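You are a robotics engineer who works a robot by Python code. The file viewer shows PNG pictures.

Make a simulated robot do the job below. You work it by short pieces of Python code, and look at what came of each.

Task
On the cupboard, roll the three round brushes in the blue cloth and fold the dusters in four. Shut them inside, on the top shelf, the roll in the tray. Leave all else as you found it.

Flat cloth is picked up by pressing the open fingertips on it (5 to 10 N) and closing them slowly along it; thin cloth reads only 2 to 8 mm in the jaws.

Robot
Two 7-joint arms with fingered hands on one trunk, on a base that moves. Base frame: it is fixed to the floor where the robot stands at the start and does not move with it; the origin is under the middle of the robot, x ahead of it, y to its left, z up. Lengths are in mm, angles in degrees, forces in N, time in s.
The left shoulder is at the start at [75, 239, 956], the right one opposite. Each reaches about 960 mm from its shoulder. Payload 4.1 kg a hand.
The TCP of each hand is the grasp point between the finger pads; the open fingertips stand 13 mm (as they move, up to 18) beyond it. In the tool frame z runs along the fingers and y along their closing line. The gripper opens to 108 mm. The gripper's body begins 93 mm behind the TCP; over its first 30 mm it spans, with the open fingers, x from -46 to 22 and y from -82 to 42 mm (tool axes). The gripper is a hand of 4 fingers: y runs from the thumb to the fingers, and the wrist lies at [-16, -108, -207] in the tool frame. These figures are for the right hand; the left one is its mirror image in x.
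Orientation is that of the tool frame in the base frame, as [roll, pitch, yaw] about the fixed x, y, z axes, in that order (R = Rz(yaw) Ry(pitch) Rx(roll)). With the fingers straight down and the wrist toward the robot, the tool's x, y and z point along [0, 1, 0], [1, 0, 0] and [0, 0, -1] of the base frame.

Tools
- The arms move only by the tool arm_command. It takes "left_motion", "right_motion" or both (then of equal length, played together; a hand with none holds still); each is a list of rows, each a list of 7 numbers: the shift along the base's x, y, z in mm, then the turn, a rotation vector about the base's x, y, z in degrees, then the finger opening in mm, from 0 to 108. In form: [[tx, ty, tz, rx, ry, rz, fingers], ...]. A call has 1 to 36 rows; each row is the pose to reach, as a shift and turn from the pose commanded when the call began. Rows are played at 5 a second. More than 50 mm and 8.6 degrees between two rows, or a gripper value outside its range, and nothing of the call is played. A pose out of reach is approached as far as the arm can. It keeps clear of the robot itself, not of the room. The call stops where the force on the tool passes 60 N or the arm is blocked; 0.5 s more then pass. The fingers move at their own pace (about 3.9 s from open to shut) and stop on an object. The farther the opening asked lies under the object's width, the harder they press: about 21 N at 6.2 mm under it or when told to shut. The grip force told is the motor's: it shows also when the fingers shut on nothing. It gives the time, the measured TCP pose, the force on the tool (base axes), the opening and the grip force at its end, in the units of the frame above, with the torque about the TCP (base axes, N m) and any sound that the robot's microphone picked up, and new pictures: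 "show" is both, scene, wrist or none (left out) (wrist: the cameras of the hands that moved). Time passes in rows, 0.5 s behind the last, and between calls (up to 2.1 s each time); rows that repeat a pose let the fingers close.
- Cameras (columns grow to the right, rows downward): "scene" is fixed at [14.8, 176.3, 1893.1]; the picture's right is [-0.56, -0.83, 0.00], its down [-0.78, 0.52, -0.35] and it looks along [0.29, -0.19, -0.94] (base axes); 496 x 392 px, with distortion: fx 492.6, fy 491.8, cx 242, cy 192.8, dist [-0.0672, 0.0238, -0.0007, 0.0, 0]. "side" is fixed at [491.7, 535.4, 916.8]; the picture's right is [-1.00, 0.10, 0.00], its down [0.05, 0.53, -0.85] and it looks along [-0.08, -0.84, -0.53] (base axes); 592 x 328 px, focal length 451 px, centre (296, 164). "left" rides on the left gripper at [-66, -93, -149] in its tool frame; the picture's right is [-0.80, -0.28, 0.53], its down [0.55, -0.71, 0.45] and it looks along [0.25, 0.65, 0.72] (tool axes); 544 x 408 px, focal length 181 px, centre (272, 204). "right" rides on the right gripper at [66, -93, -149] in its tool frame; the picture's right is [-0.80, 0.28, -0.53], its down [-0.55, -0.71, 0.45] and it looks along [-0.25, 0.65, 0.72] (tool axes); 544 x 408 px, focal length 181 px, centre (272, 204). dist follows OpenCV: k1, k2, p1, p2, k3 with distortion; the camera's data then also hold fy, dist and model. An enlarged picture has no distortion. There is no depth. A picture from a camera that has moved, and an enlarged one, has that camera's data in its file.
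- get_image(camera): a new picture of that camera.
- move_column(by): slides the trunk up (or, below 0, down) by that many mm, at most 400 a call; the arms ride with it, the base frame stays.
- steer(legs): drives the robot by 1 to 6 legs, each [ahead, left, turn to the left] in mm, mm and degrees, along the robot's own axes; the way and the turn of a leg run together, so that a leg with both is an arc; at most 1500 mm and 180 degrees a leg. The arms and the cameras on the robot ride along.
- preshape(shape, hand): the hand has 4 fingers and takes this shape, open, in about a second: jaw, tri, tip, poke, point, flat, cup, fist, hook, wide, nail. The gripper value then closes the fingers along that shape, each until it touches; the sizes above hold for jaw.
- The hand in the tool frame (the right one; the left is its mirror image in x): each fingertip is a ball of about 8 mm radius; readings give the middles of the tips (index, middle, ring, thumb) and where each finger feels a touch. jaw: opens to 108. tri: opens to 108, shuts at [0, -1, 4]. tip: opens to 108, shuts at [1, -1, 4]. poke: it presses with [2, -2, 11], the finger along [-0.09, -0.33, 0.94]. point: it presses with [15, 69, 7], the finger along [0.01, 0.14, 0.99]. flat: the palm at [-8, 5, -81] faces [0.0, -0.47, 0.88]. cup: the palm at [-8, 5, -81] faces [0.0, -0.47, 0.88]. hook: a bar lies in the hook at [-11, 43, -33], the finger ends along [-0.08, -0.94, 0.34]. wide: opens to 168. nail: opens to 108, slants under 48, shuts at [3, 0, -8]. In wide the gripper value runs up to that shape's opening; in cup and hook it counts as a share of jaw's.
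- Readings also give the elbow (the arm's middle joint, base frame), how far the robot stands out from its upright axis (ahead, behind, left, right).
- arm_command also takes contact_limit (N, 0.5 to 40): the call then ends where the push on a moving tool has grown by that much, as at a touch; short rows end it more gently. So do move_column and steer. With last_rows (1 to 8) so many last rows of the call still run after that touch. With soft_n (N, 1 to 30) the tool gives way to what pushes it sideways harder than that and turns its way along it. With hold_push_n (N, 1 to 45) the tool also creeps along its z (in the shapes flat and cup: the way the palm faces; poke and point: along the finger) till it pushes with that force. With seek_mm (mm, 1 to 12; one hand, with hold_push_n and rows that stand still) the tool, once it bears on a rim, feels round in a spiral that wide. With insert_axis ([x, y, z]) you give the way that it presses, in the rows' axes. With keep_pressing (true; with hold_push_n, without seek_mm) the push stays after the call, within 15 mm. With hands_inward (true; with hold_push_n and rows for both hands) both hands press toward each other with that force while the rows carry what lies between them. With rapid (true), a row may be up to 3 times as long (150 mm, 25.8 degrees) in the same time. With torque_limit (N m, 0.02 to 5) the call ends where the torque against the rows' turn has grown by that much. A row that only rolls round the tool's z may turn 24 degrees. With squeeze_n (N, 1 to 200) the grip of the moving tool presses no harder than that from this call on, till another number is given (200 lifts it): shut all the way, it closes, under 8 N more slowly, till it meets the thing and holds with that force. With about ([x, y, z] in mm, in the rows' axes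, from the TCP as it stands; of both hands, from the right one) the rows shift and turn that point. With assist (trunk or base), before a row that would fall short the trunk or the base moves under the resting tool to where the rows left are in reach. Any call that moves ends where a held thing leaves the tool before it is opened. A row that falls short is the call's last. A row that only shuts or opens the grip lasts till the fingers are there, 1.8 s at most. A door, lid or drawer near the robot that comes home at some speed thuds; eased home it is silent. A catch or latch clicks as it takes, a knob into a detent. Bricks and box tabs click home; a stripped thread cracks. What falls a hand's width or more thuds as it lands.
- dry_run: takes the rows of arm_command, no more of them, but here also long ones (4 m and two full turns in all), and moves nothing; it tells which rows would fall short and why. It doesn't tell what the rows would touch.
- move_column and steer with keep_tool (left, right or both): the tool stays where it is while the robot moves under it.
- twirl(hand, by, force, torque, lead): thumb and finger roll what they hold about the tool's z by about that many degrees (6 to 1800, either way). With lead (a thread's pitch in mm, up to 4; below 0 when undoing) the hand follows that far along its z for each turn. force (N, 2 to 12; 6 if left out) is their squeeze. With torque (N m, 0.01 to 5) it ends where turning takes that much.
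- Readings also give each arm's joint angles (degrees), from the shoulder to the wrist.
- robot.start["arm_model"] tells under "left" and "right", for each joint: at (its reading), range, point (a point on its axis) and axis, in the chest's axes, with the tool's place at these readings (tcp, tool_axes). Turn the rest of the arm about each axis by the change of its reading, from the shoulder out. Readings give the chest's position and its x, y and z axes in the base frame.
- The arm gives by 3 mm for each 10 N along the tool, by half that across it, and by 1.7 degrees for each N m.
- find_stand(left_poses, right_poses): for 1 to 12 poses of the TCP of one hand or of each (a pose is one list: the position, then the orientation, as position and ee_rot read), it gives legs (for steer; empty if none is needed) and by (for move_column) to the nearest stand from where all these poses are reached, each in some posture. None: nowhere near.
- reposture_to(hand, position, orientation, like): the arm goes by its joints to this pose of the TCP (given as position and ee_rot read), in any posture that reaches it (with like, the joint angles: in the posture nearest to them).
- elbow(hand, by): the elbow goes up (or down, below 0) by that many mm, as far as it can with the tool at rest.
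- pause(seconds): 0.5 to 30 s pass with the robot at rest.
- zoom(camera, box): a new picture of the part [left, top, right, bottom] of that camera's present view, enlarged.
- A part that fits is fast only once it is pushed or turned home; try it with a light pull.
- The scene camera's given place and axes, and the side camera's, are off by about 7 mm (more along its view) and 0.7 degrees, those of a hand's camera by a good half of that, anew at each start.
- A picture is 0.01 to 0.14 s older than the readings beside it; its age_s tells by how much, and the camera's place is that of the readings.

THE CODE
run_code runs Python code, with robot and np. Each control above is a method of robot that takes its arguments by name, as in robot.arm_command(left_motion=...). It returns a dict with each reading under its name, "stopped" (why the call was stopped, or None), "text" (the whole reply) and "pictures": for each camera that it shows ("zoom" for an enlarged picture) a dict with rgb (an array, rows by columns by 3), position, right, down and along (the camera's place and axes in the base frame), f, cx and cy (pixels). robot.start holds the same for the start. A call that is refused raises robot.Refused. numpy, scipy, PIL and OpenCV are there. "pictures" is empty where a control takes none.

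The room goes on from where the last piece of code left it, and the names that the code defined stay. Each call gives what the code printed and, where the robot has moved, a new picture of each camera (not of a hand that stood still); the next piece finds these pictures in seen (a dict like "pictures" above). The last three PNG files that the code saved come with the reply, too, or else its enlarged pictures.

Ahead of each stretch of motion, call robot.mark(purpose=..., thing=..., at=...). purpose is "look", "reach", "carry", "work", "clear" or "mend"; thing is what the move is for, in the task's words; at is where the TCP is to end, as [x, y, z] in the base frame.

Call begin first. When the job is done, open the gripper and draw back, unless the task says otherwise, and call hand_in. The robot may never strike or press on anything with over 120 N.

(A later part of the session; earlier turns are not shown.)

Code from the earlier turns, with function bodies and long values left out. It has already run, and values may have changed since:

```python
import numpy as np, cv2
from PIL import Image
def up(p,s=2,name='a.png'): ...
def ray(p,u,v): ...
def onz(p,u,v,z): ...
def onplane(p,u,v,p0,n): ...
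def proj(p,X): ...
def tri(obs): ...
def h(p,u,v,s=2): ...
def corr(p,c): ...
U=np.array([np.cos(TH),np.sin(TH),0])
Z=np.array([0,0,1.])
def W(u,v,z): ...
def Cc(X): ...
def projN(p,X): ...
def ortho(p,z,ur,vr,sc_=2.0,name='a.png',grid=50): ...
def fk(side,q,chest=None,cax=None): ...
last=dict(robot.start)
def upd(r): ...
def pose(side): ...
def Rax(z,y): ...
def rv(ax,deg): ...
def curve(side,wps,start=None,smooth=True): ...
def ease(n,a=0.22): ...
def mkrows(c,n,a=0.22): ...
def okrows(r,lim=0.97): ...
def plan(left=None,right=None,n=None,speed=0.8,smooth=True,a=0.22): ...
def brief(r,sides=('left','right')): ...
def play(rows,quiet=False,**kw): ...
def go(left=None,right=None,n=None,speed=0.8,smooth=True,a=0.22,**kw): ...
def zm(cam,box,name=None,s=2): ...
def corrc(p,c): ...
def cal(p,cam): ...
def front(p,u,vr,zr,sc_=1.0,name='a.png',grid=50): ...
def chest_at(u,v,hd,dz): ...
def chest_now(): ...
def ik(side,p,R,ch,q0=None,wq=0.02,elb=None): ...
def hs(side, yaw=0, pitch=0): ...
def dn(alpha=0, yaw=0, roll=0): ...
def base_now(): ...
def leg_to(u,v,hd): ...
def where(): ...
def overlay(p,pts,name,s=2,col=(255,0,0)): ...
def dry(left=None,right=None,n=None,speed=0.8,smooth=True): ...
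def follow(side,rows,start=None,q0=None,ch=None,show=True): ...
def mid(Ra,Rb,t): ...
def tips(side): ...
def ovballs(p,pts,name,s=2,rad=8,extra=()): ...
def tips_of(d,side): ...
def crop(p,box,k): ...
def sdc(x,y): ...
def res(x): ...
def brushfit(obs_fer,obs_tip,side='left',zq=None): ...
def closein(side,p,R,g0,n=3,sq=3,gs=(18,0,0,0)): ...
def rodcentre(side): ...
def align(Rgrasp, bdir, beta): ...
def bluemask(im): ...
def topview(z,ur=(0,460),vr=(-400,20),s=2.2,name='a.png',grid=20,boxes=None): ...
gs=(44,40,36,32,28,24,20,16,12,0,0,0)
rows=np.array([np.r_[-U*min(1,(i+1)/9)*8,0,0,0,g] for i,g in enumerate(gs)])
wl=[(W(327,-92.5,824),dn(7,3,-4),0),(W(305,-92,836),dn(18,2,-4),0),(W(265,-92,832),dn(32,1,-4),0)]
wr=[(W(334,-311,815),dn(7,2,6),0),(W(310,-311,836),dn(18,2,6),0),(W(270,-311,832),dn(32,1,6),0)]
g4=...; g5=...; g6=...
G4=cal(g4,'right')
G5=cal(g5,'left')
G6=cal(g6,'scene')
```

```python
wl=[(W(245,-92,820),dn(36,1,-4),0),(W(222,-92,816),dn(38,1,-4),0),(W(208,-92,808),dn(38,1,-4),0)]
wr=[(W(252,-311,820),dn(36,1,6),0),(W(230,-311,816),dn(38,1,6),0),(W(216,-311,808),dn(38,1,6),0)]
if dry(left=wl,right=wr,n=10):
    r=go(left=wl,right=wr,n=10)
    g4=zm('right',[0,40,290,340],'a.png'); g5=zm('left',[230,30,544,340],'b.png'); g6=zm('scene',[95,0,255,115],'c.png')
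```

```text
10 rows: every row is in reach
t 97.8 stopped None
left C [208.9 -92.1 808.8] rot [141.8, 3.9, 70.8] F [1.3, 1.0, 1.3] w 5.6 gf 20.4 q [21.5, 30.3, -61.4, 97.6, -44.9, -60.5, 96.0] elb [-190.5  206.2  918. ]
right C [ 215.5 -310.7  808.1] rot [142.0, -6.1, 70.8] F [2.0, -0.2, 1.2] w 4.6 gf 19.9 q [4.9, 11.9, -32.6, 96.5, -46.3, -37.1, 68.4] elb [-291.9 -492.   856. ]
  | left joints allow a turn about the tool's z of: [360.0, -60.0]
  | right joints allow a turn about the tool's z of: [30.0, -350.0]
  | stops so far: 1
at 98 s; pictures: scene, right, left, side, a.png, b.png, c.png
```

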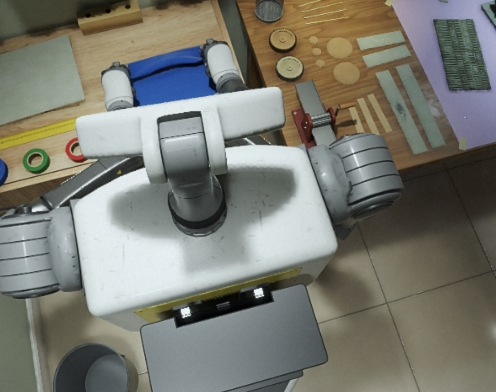

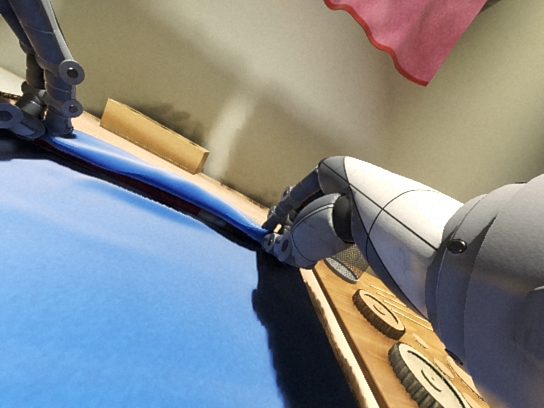

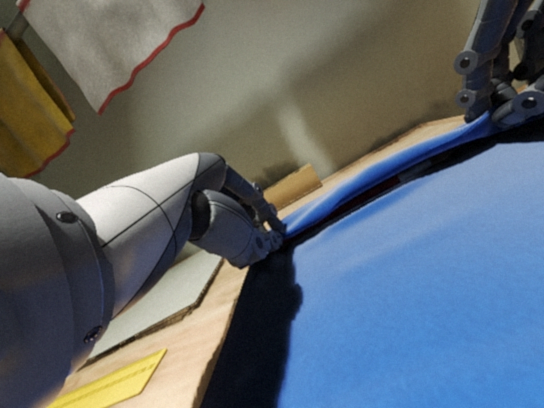

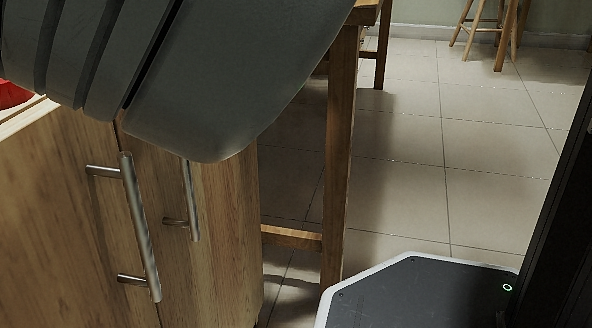

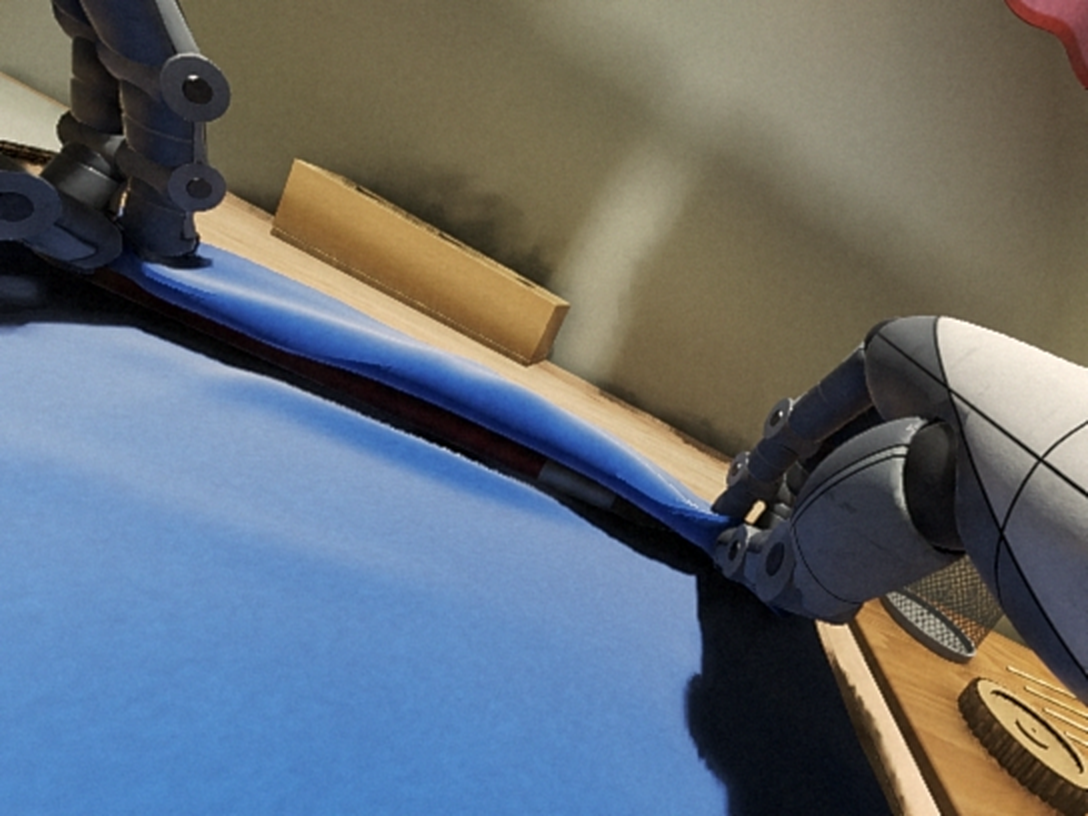

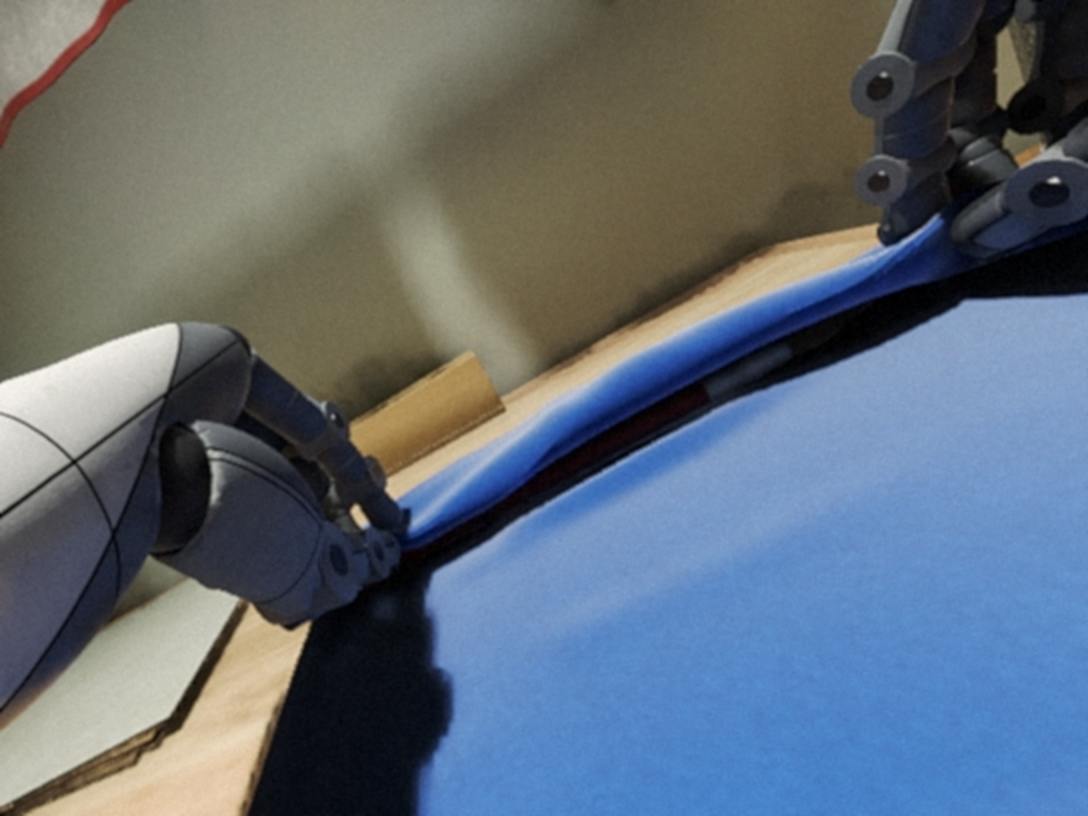

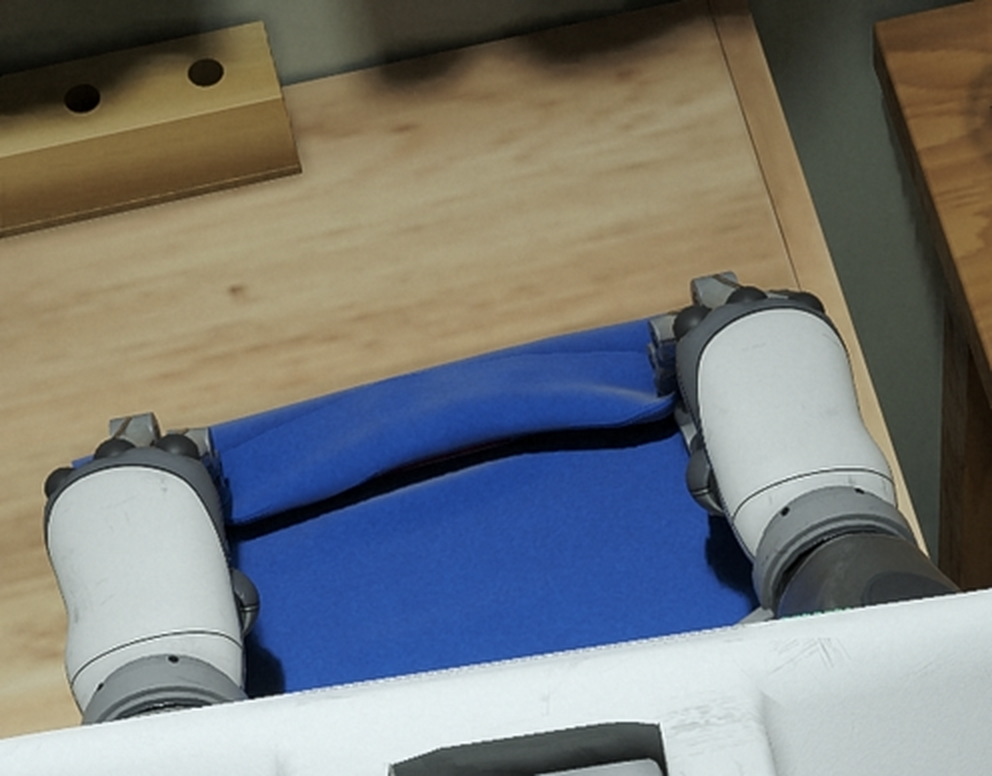

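```python
G4=cal(g4,'right');G5=cal(g5,'left');G6=cal(g6,'scene')
X_,e=tri([h(G4,540,471),h(G5,706,390)]);print(Cc(X_),e)
X_,e=tri([h(G4,612,502),h(G5,790,350)]);print(Cc(X_),e)
ortho(G6,806,(120,340),(-400,-20),2.8,'a.png',20);
g7=zm('side',[0,0,200,110],'b.png')
```

```text
[ 229.5 -230.3  792.4] [0.2, 0.2]
[ 231.1 -260.1  791.8] [0.9, 0.9]
at 98 s; pictures: a.png, b.png
```

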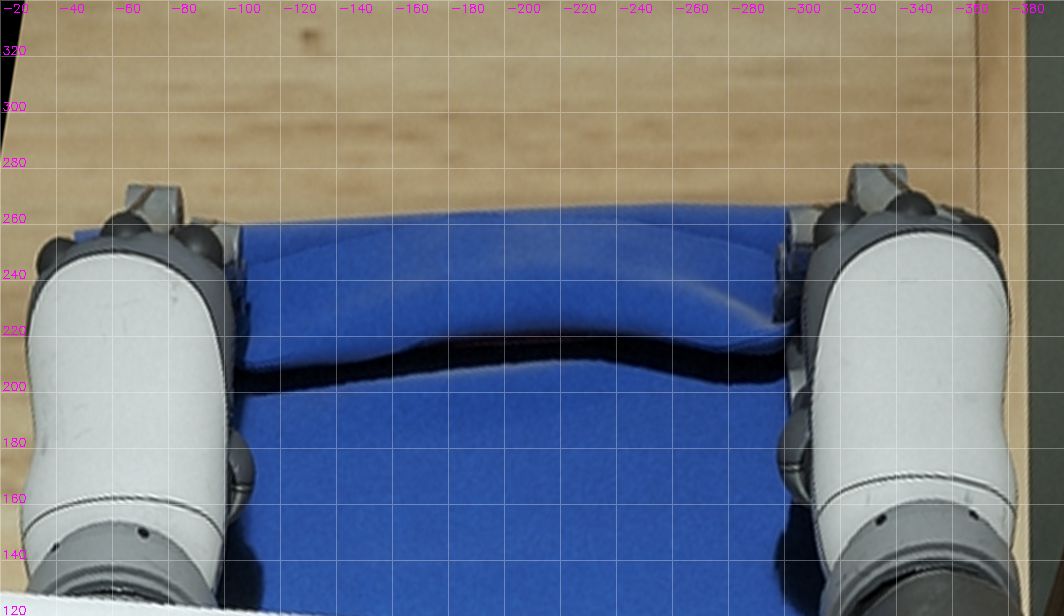

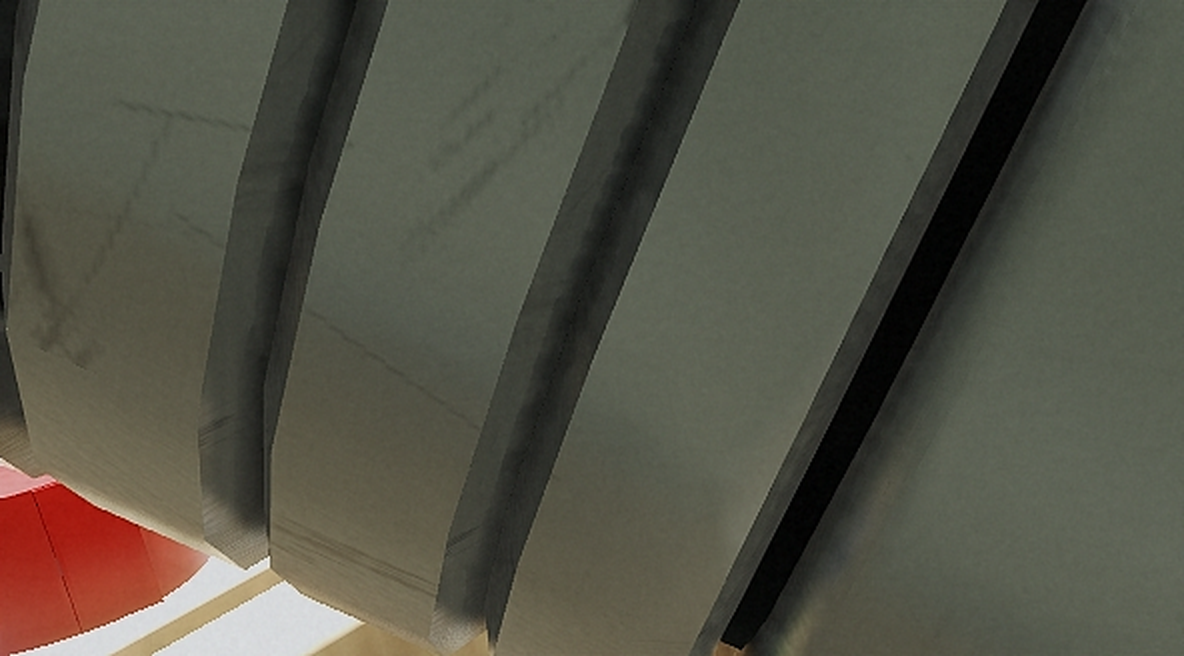

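```python
Rl=dn(38,1,-4);Rr=dn(38,1,6)
pl=W(196,-92,802);pr=W(203,-311,802)
rows=plan(left=[(pl,Rl,0)],right=[(pr,Rr,0)],n=3)
out={}
for s,R in(('left',Rl),('right',Rr)):
    l=rows[s][-1,:6]; y=R.apply([0,1,0]); z=R.apply([0,0,1]); e=[]
    for g,dy,dz,du in[(10,1,0,0),(20,5,0,0),(24,6,4,4),(28,6,10,12),(32,6,20,18),(36,8,34,20)]:
        e.append(np.r_[l[:3]+y*dy-z*dz-U*du,l[3:],g])
    out[s]=np.vstack([rows[s]]+e)
r=play(out)
g4=zm('right',[0,40,330,340],'a.png'); g5=zm('left',[210,30,544,340],'b.png'); g6=zm('scene',[95,0,255,115],'c.png')
```

```text
t 100.5 stopped None
left C [160.6 -89.5 833.1] rot [141.9, 3.9, 71.3] F [0.1, 0.2, -0.1] w 35.6 gf 0.1 q [17.6, 32.0, -62.1, 107.8, -45.6, -66.6, 91.5] elb [-216.7  220.1  914. ]
right C [ 168.4 -313.9  833.4] rot [142.2, -6.0, 71.3] F [1.9, -1.0, -1.3] w 36.6 gf 0.0 q [0.2, 14.7, -35.5, 107.4, -44.0, -42.3, 64.5] elb [-325.5 -510.6  856. ]
  | left joints allow a turn about the tool's z of: [260.0, -60.0]
  | right joints allow a turn about the tool's z of: [30.0, -350.0]
  | stops so far: 1
at 101 s; pictures: scene, right, left, side, a.png, b.png, c.png
```

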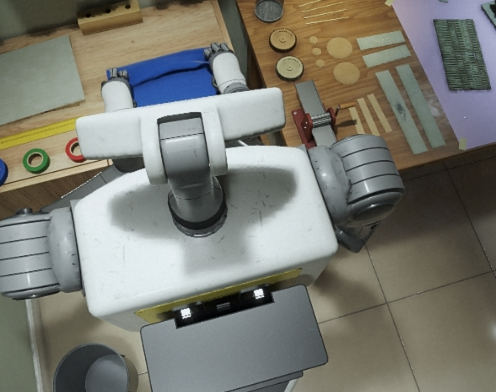

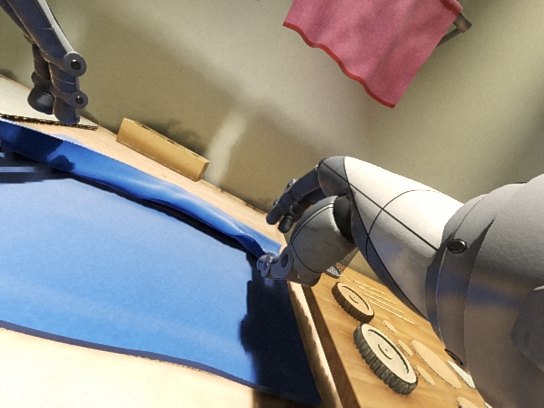

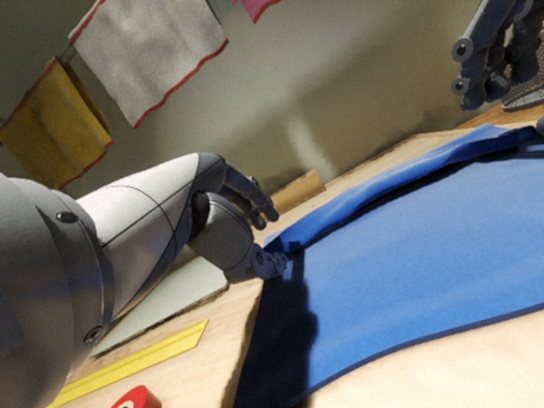

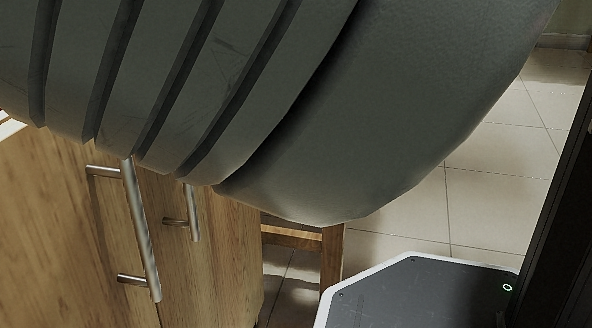

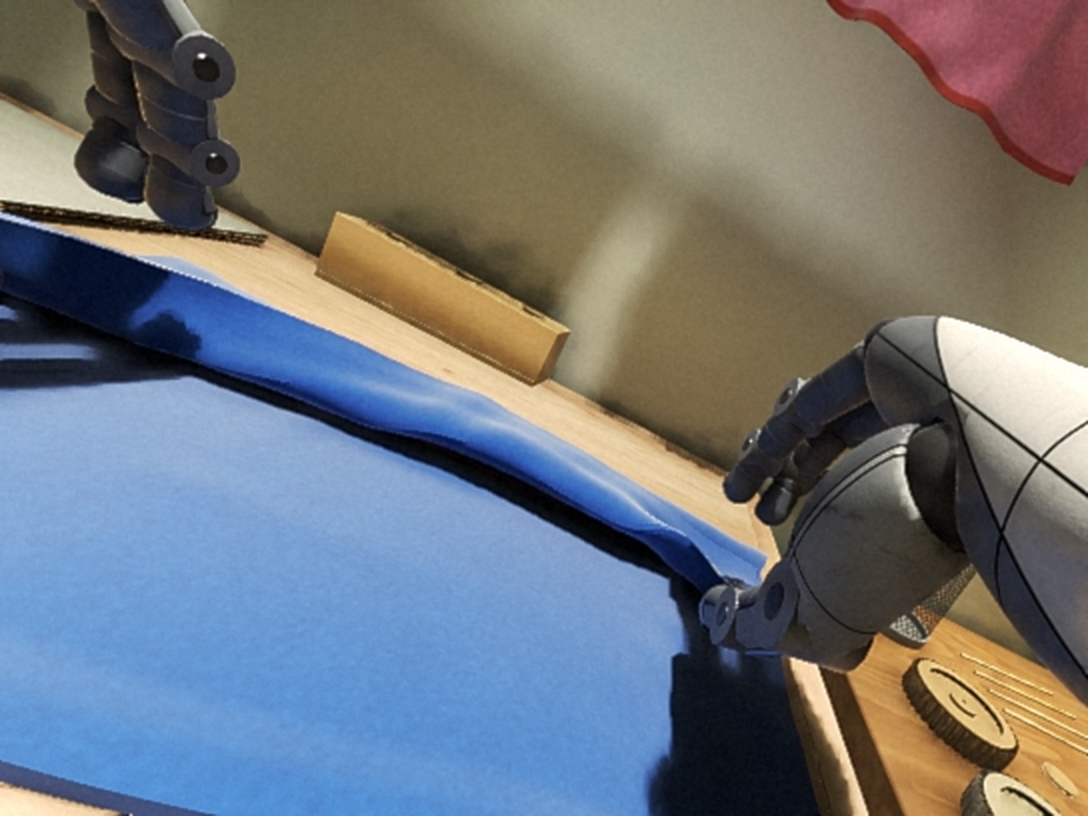

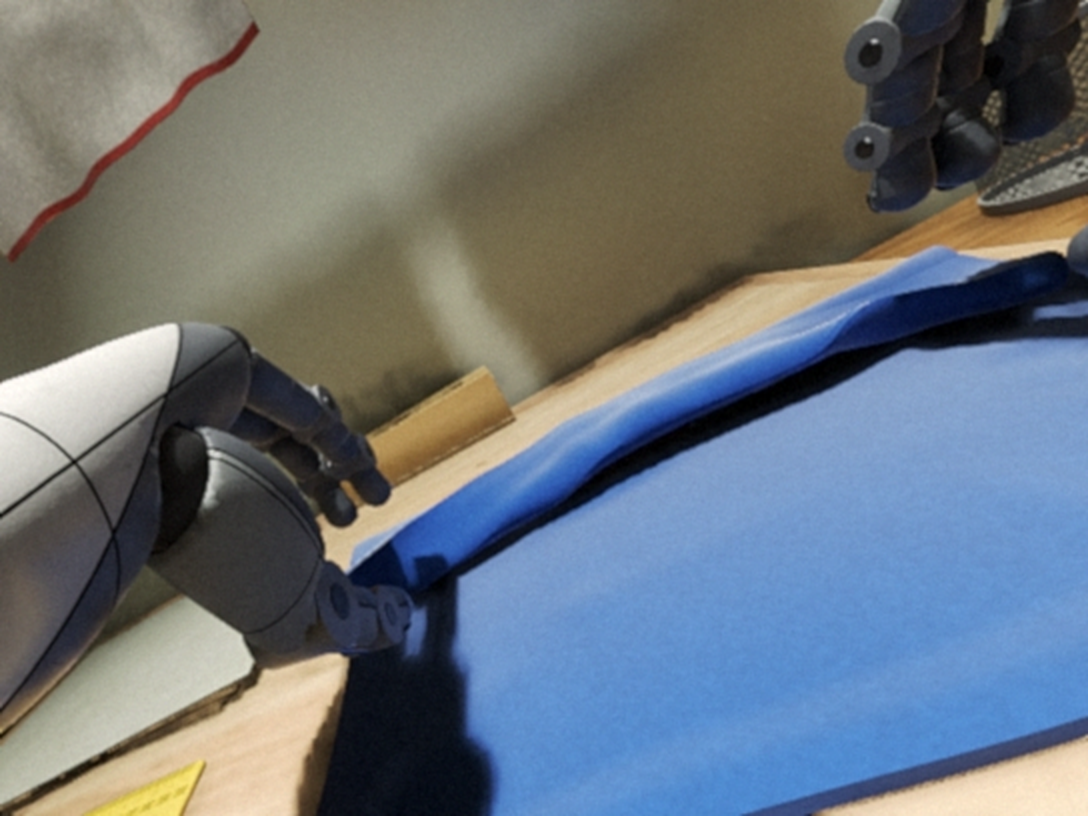

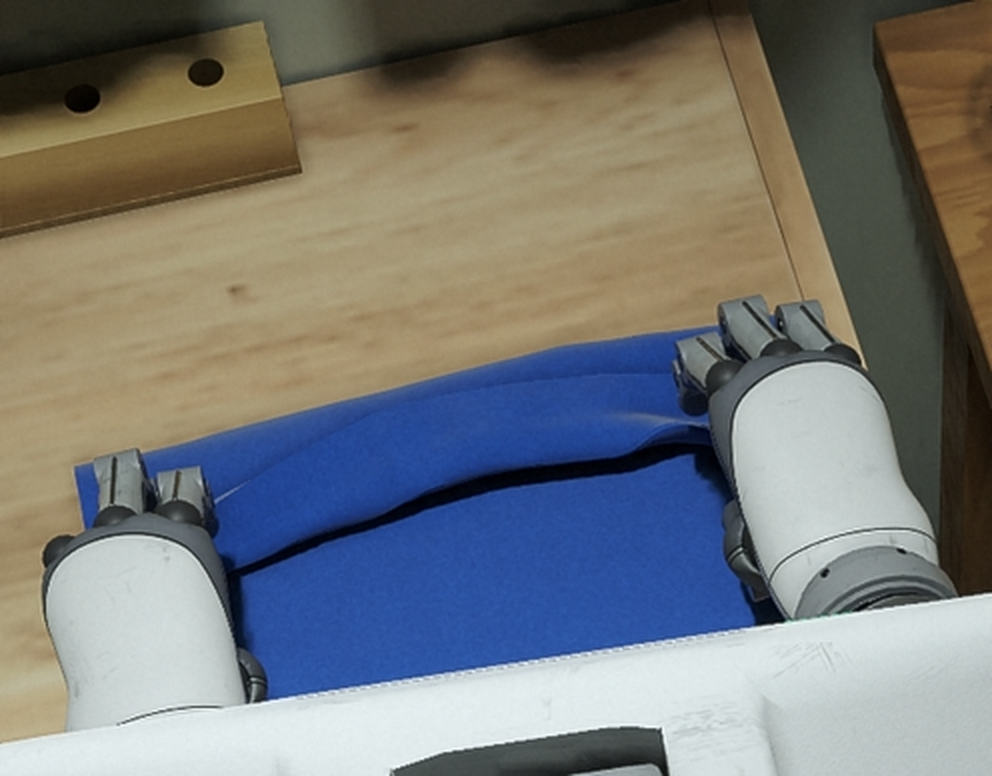

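```python
G4=cal(g4,'right');G5=cal(g5,'left');G6=cal(g6,'scene')
ortho(G6,800,(120,340),(-400,-20),2.8,'a.png',20);
ortho(G4,784,(0,260),(-400,-20),2.8,'b.png',20);
b=cv2.convertScaleAbs(G5['rgb'],alpha=2.5); Image.fromarray(b).save('c.png')
```

```text
at 101 s; pictures: a.png, b.png, c.png
```

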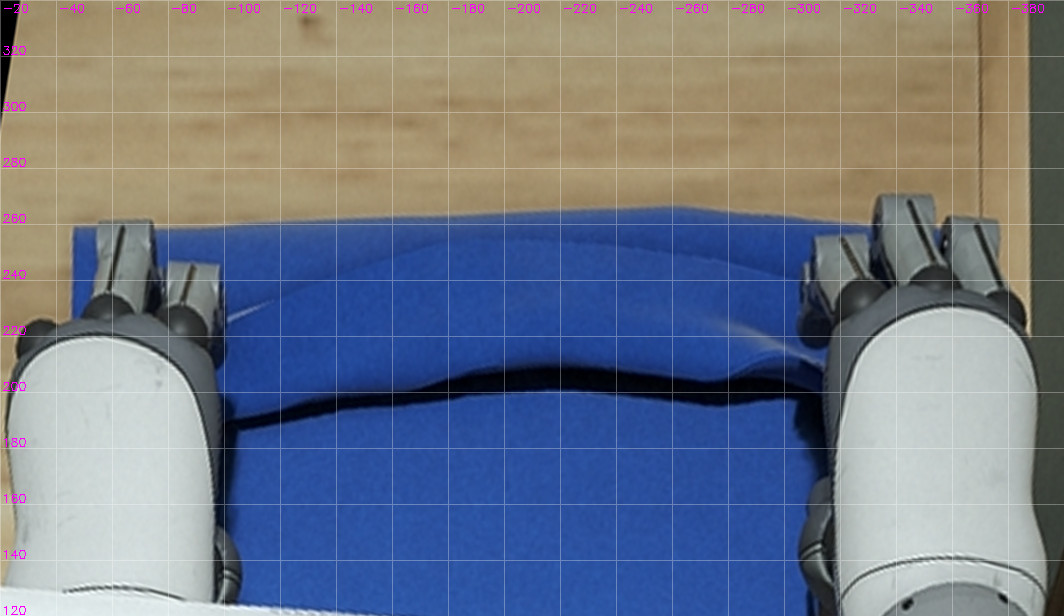

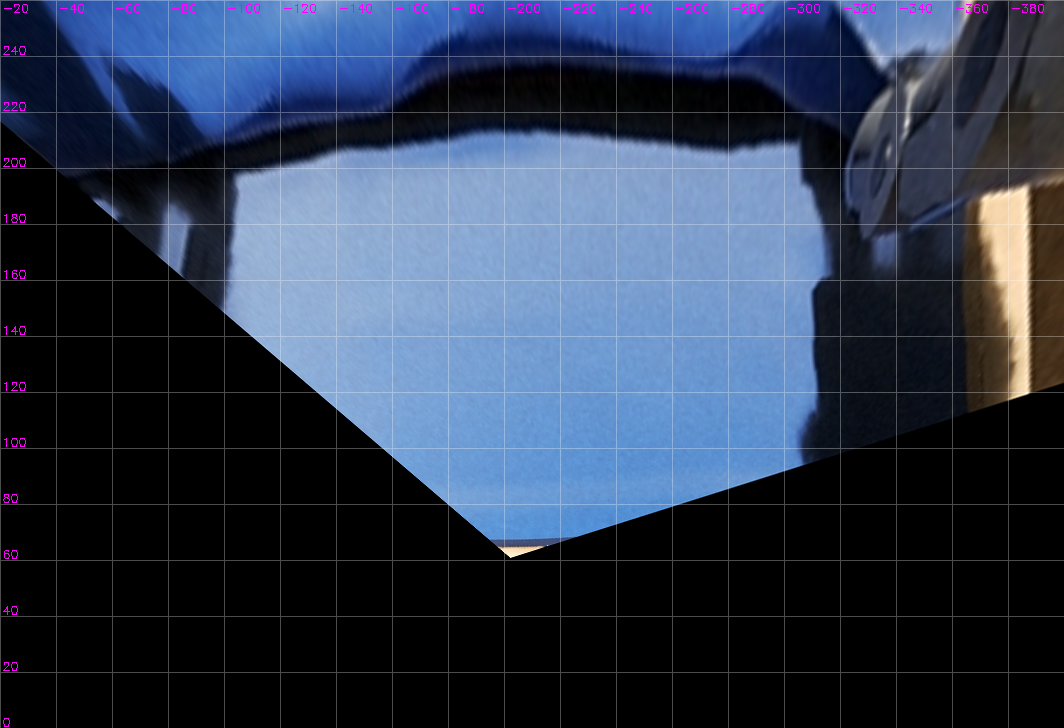

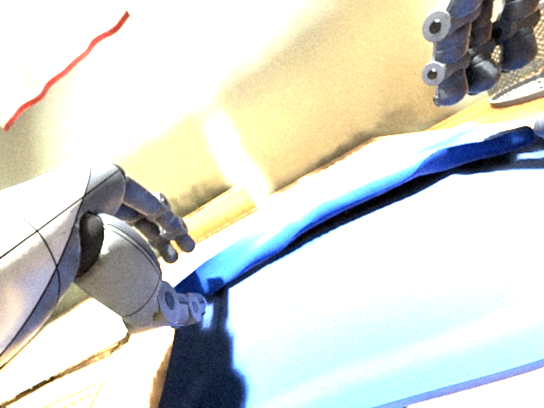

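```python
def gp(side,uf,zf,ut,zt,v,yaw=2,roll=11):
    # pose from finger ball and thumb ball centres in the (u,z) plane
    al=np.degrees(np.arctan2(zf-zt,uf-ut)); D=np.hypot(uf-ut,zf-zt)
    R=dn(al,yaw,-roll if side=='left' else roll)
    p=W((uf+ut)/2,v,(zf+zt)/2)-3.3*R.apply([0,0,1])
    return p,R,D-16
VL,VR=-110,-256
hov={};grip={}
for s,v,d in(('left',VL,0),('right',VR,6)):
    hov[s]=gp(s,270+d,791,195+d,811,v); grip[s]=gp(s,247+d,791.5,203+d,807,v)
    print(Cc(hov[s][0]),hov[s][2],Cc(grip[s][0]),grip[s][2])
def via(s):
    p,R,g=hov[s]; z=R.apply([0,0,1]); return [(p-z*45-10*U,mid(pose(s)[1],R,0.8),g),(p-z*22,R,g),(p,R,g)]
wl=via('left');wr=via('right')
dry(left=wl,right=wr)
tl=[(grip['left'][0]+14*Z-12*U,dn(45,2,-11))];tr=[(grip['right'][0]+14*Z-12*U,dn(45,2,11))]
dry(left=wl+[grip['left']]+tl,right=wr+[grip['right']]+tr)
```

```text
[ 233.3 -109.4  804.1] 61.62087348130012 [ 226.1 -109.4  802.3] 30.650294747193186
[ 239.4 -256.6  804.1] 61.62087348130012 [ 232.1 -256.6  802.3] 30.650294747193186
10 rows: every row is in reach
22 rows: every row is in reach
at 101 s; pictures: scene, side
```

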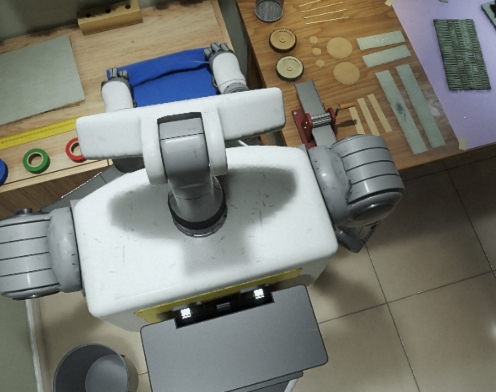

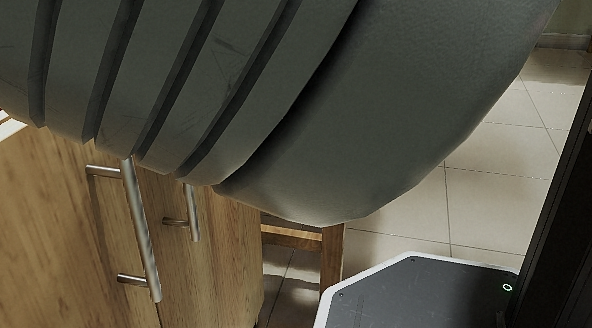

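```python
robot.mark(purpose='reach',thing='blue cloth',at=hov['left'][0].round().tolist())
r=go(left=wl,right=wr,speed=0.7)
print([Cc(t) for t in tips('left')],[Cc(t) for t in tips('right')])
g4=zm('right',[0,0,330,340],'a.png'); g5=zm('left',[210,0,544,340],'b.png')
```

```text
t 103.3 stopped None
left C [ 233.  -109.6  804.8] rot [-164.9, 11.0, 72.1] F [0.0, -0.5, 1.6] w 61.1 gf 0.1 q [42.3, 30.6, -52.3, 95.4, 37.3, -75.6, 64.5] elb [ -68.1  185.6 1000. ]
right C [ 240.4 -257.2  804.5] rot [-165.2, -10.8, 72.0] F [2.8, -1.6, 4.6] w 60.4 gf 0.0 q [34.7, 12.8, -31.1, 89.2, 23.9, -85.5, 42.2] elb [-101.2 -475.1  936. ]
  | right_touch: [-, [-13.6, 37.3, 13.2], -, -]
  | left joints allow a turn about the tool's z of: [110.0, -50.0]
  | right joints allow a turn about the tool's z of: [40.0, -100.0]
  | stops so far: 1
[array([ 268.7, -119. ,  793.6]), array([ 268.5, -102.5,  789.9]), array([240.1, -71.5, 858.6]), array([ 195.2, -105.1,  811.3])] [array([ 275.9, -244.9,  792.7]), array([ 276.5, -262.9,  789.3]), array([ 278.9, -282. ,  789.5]), array([ 203.8, -262.8,  810.9])]
at 103 s; pictures: scene, right, left, side, a.png, b.png
```

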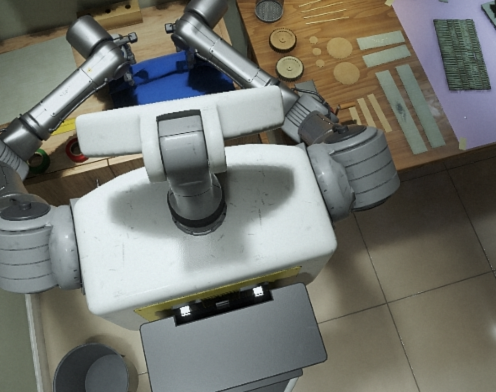

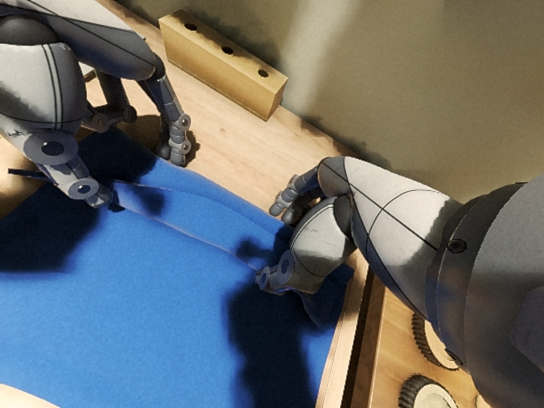

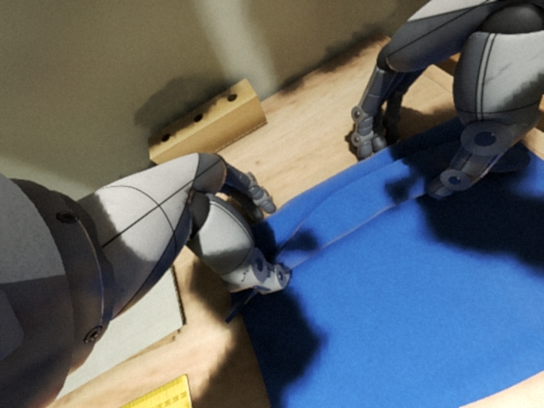

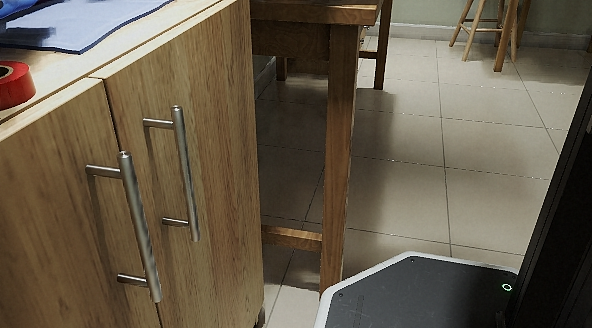

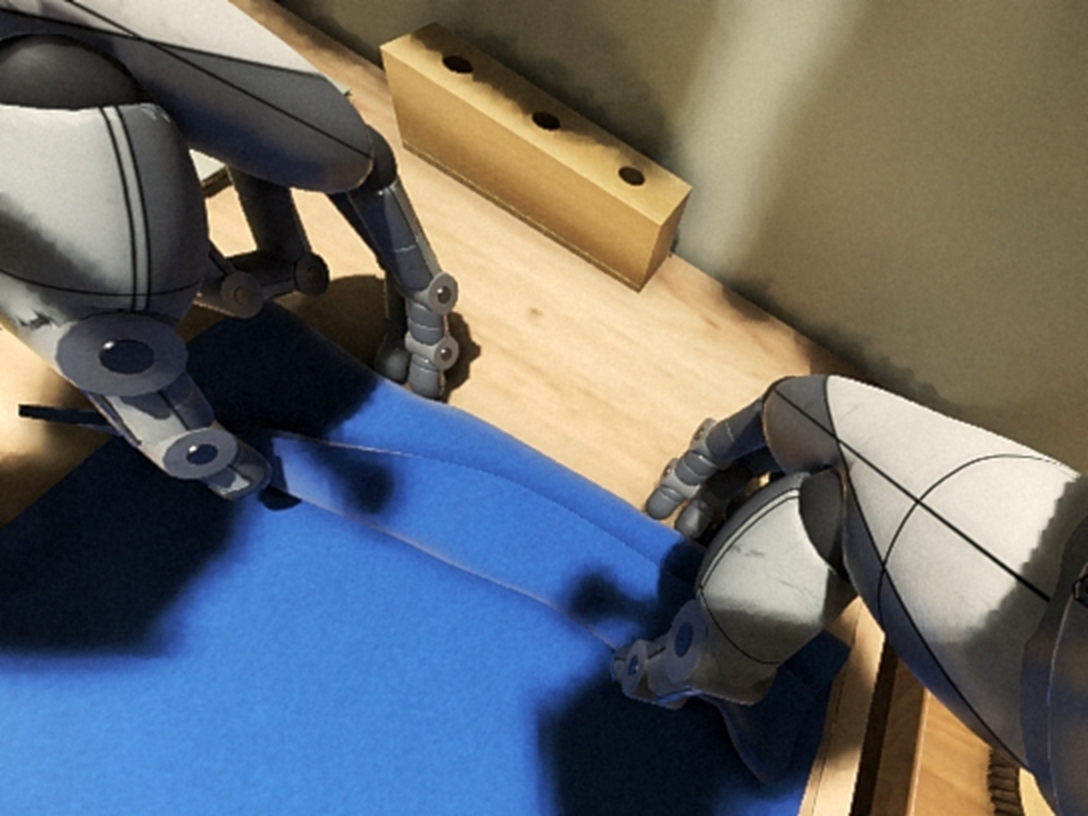

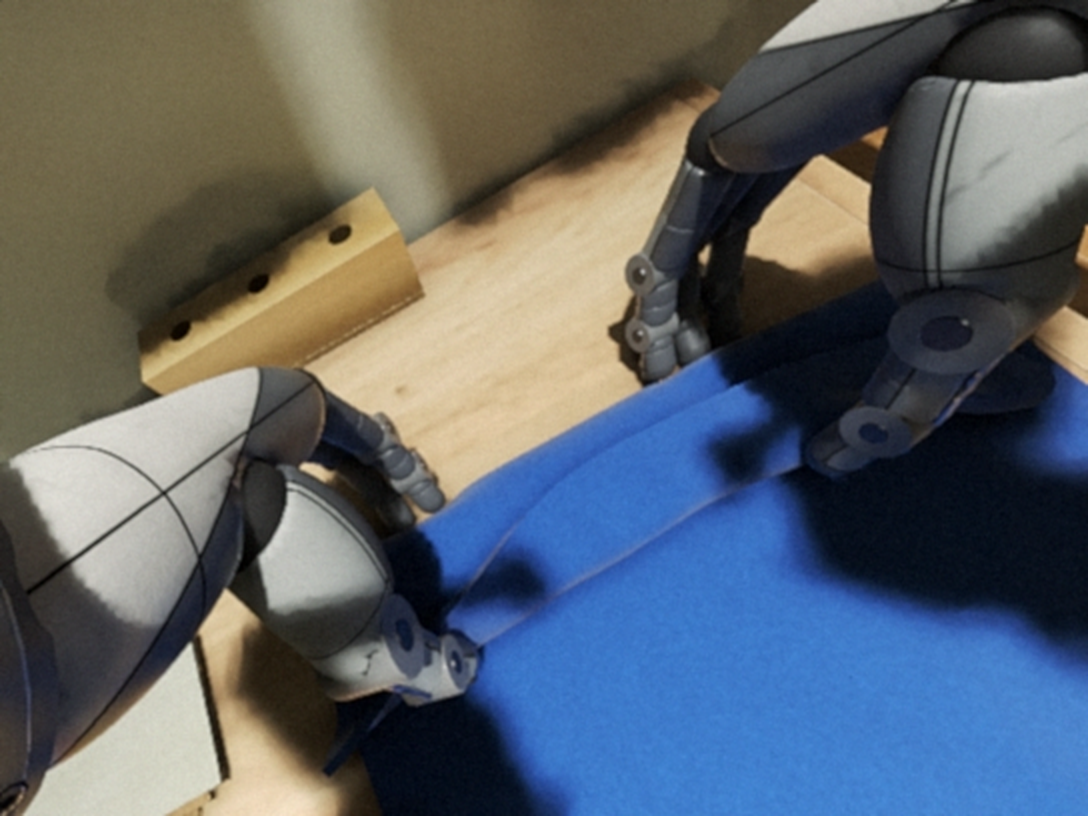

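```python
robot.mark(purpose='work',thing='blue cloth',at=grip['left'][0].round().tolist())
rows=plan(left=[(grip['left'][0]+0.5*Z,grip['left'][1],30)],right=[(grip['right'][0]+0.8*Z,grip['right'][1],30)],n=8,a=0.05)
for s in rows: rows[s]=np.vstack([rows[s],rows[s][-1],rows[s][-1]])
r=play(rows,squeeze_n=5)
print([Cc(t) for t in tips('left')],[Cc(t) for t in tips('right')])
g4=zm('right',[0,40,330,340],'a.png'); g5=zm('left',[210,40,544,340],'b.png')
```

```text
t 105.7 stopped None
left C [ 227.2 -110.2  803.9] rot [-160.7, 11.3, 72.1] F [2.1, -0.8, 4.4] w 35.6 gf 5.1 q [43.4, 30.3, -51.6, 93.9, 42.4, -77.3, 62.6] elb [ -61.7  182.6 1004. ]
right C [ 231.9 -256.1  804. ] rot [-160.7, -11.2, 72.3] F [0.9, -0.6, 5.4] w 33.7 gf 4.9 q [35.9, 12.6, -30.3, 87.8, 27.7, -88.8, 41.0] elb [ -95.  -471.8  941. ]
  | left_mean force: [2.19, 0.43, 3.92]
  | right_mean force: [1.51, -1.87, 5.35]
  | left joints allow a turn about the tool's z of: [100.0, -50.0]
  | right joints allow a turn about the tool's z of: [40.0, -100.0]
  | stops so far: 1
[array([ 250.2, -120.5,  794. ]), array([ 250.3, -102.4,  791.9]), array([243.1, -69.9, 864.6]), array([ 206.2, -108.7,  808.9])] [array([ 251.9, -245.1,  794.3]), array([ 254.1, -262.9,  791.1]), array([ 252. , -280.3,  791.9]), array([ 212.8, -258.5,  808.4])]
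at 106 s; pictures: scene, right, left, side, a.png, b.png
```

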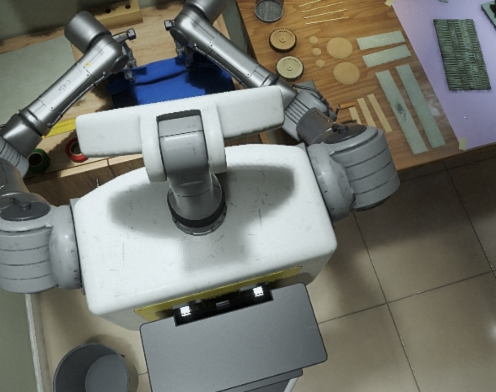

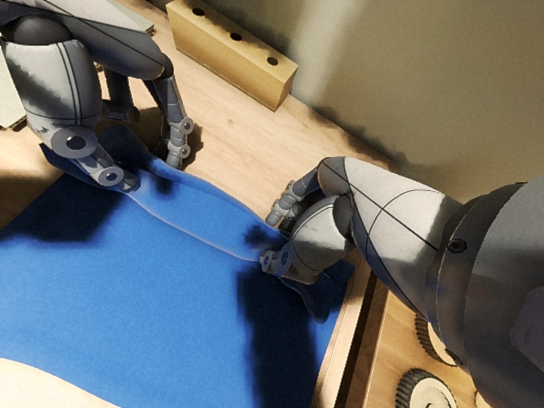

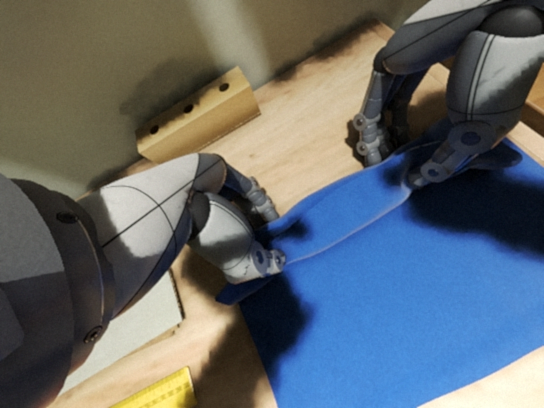

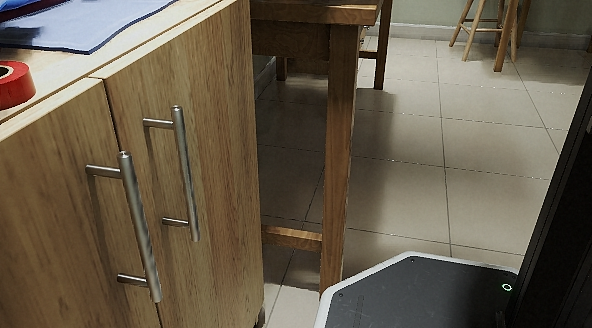

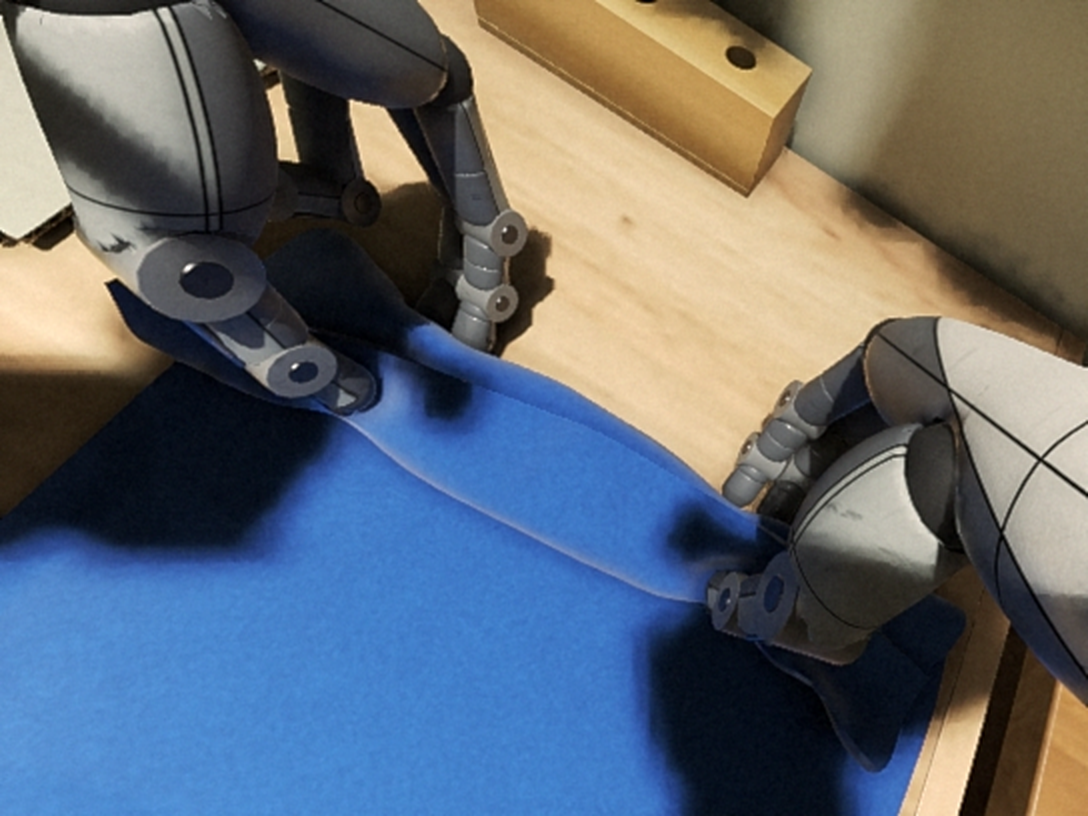

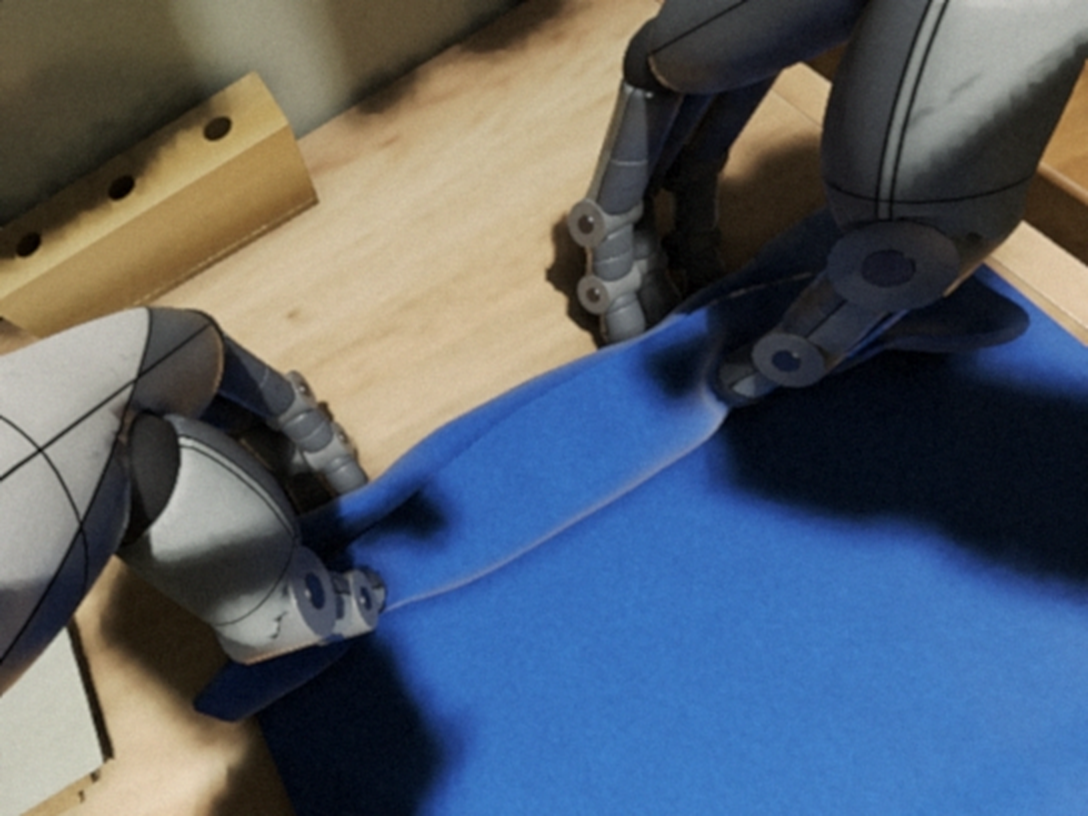

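```python
g6=zm('scene',[115,35,235,115],'c.png'); G6=cal(g6,'scene');G4=cal(g4,'right');G5=cal(g5,'left')
def triple(ps,z,ur,vr,s,name):
    ims=[]
    for p in ps:
        ortho(p,z,ur,vr,s,'tmp_.jpg',20); ims.append(np.array(Image.open('tmp_.jpg')))
    Image.fromarray(np.vstack(ims)).save(name)
triple([G6,G4,G5],800,(170,280),(-360,-30),3,'a.png')
```

```text
at 106 s; pictures: c.png, a.png
```

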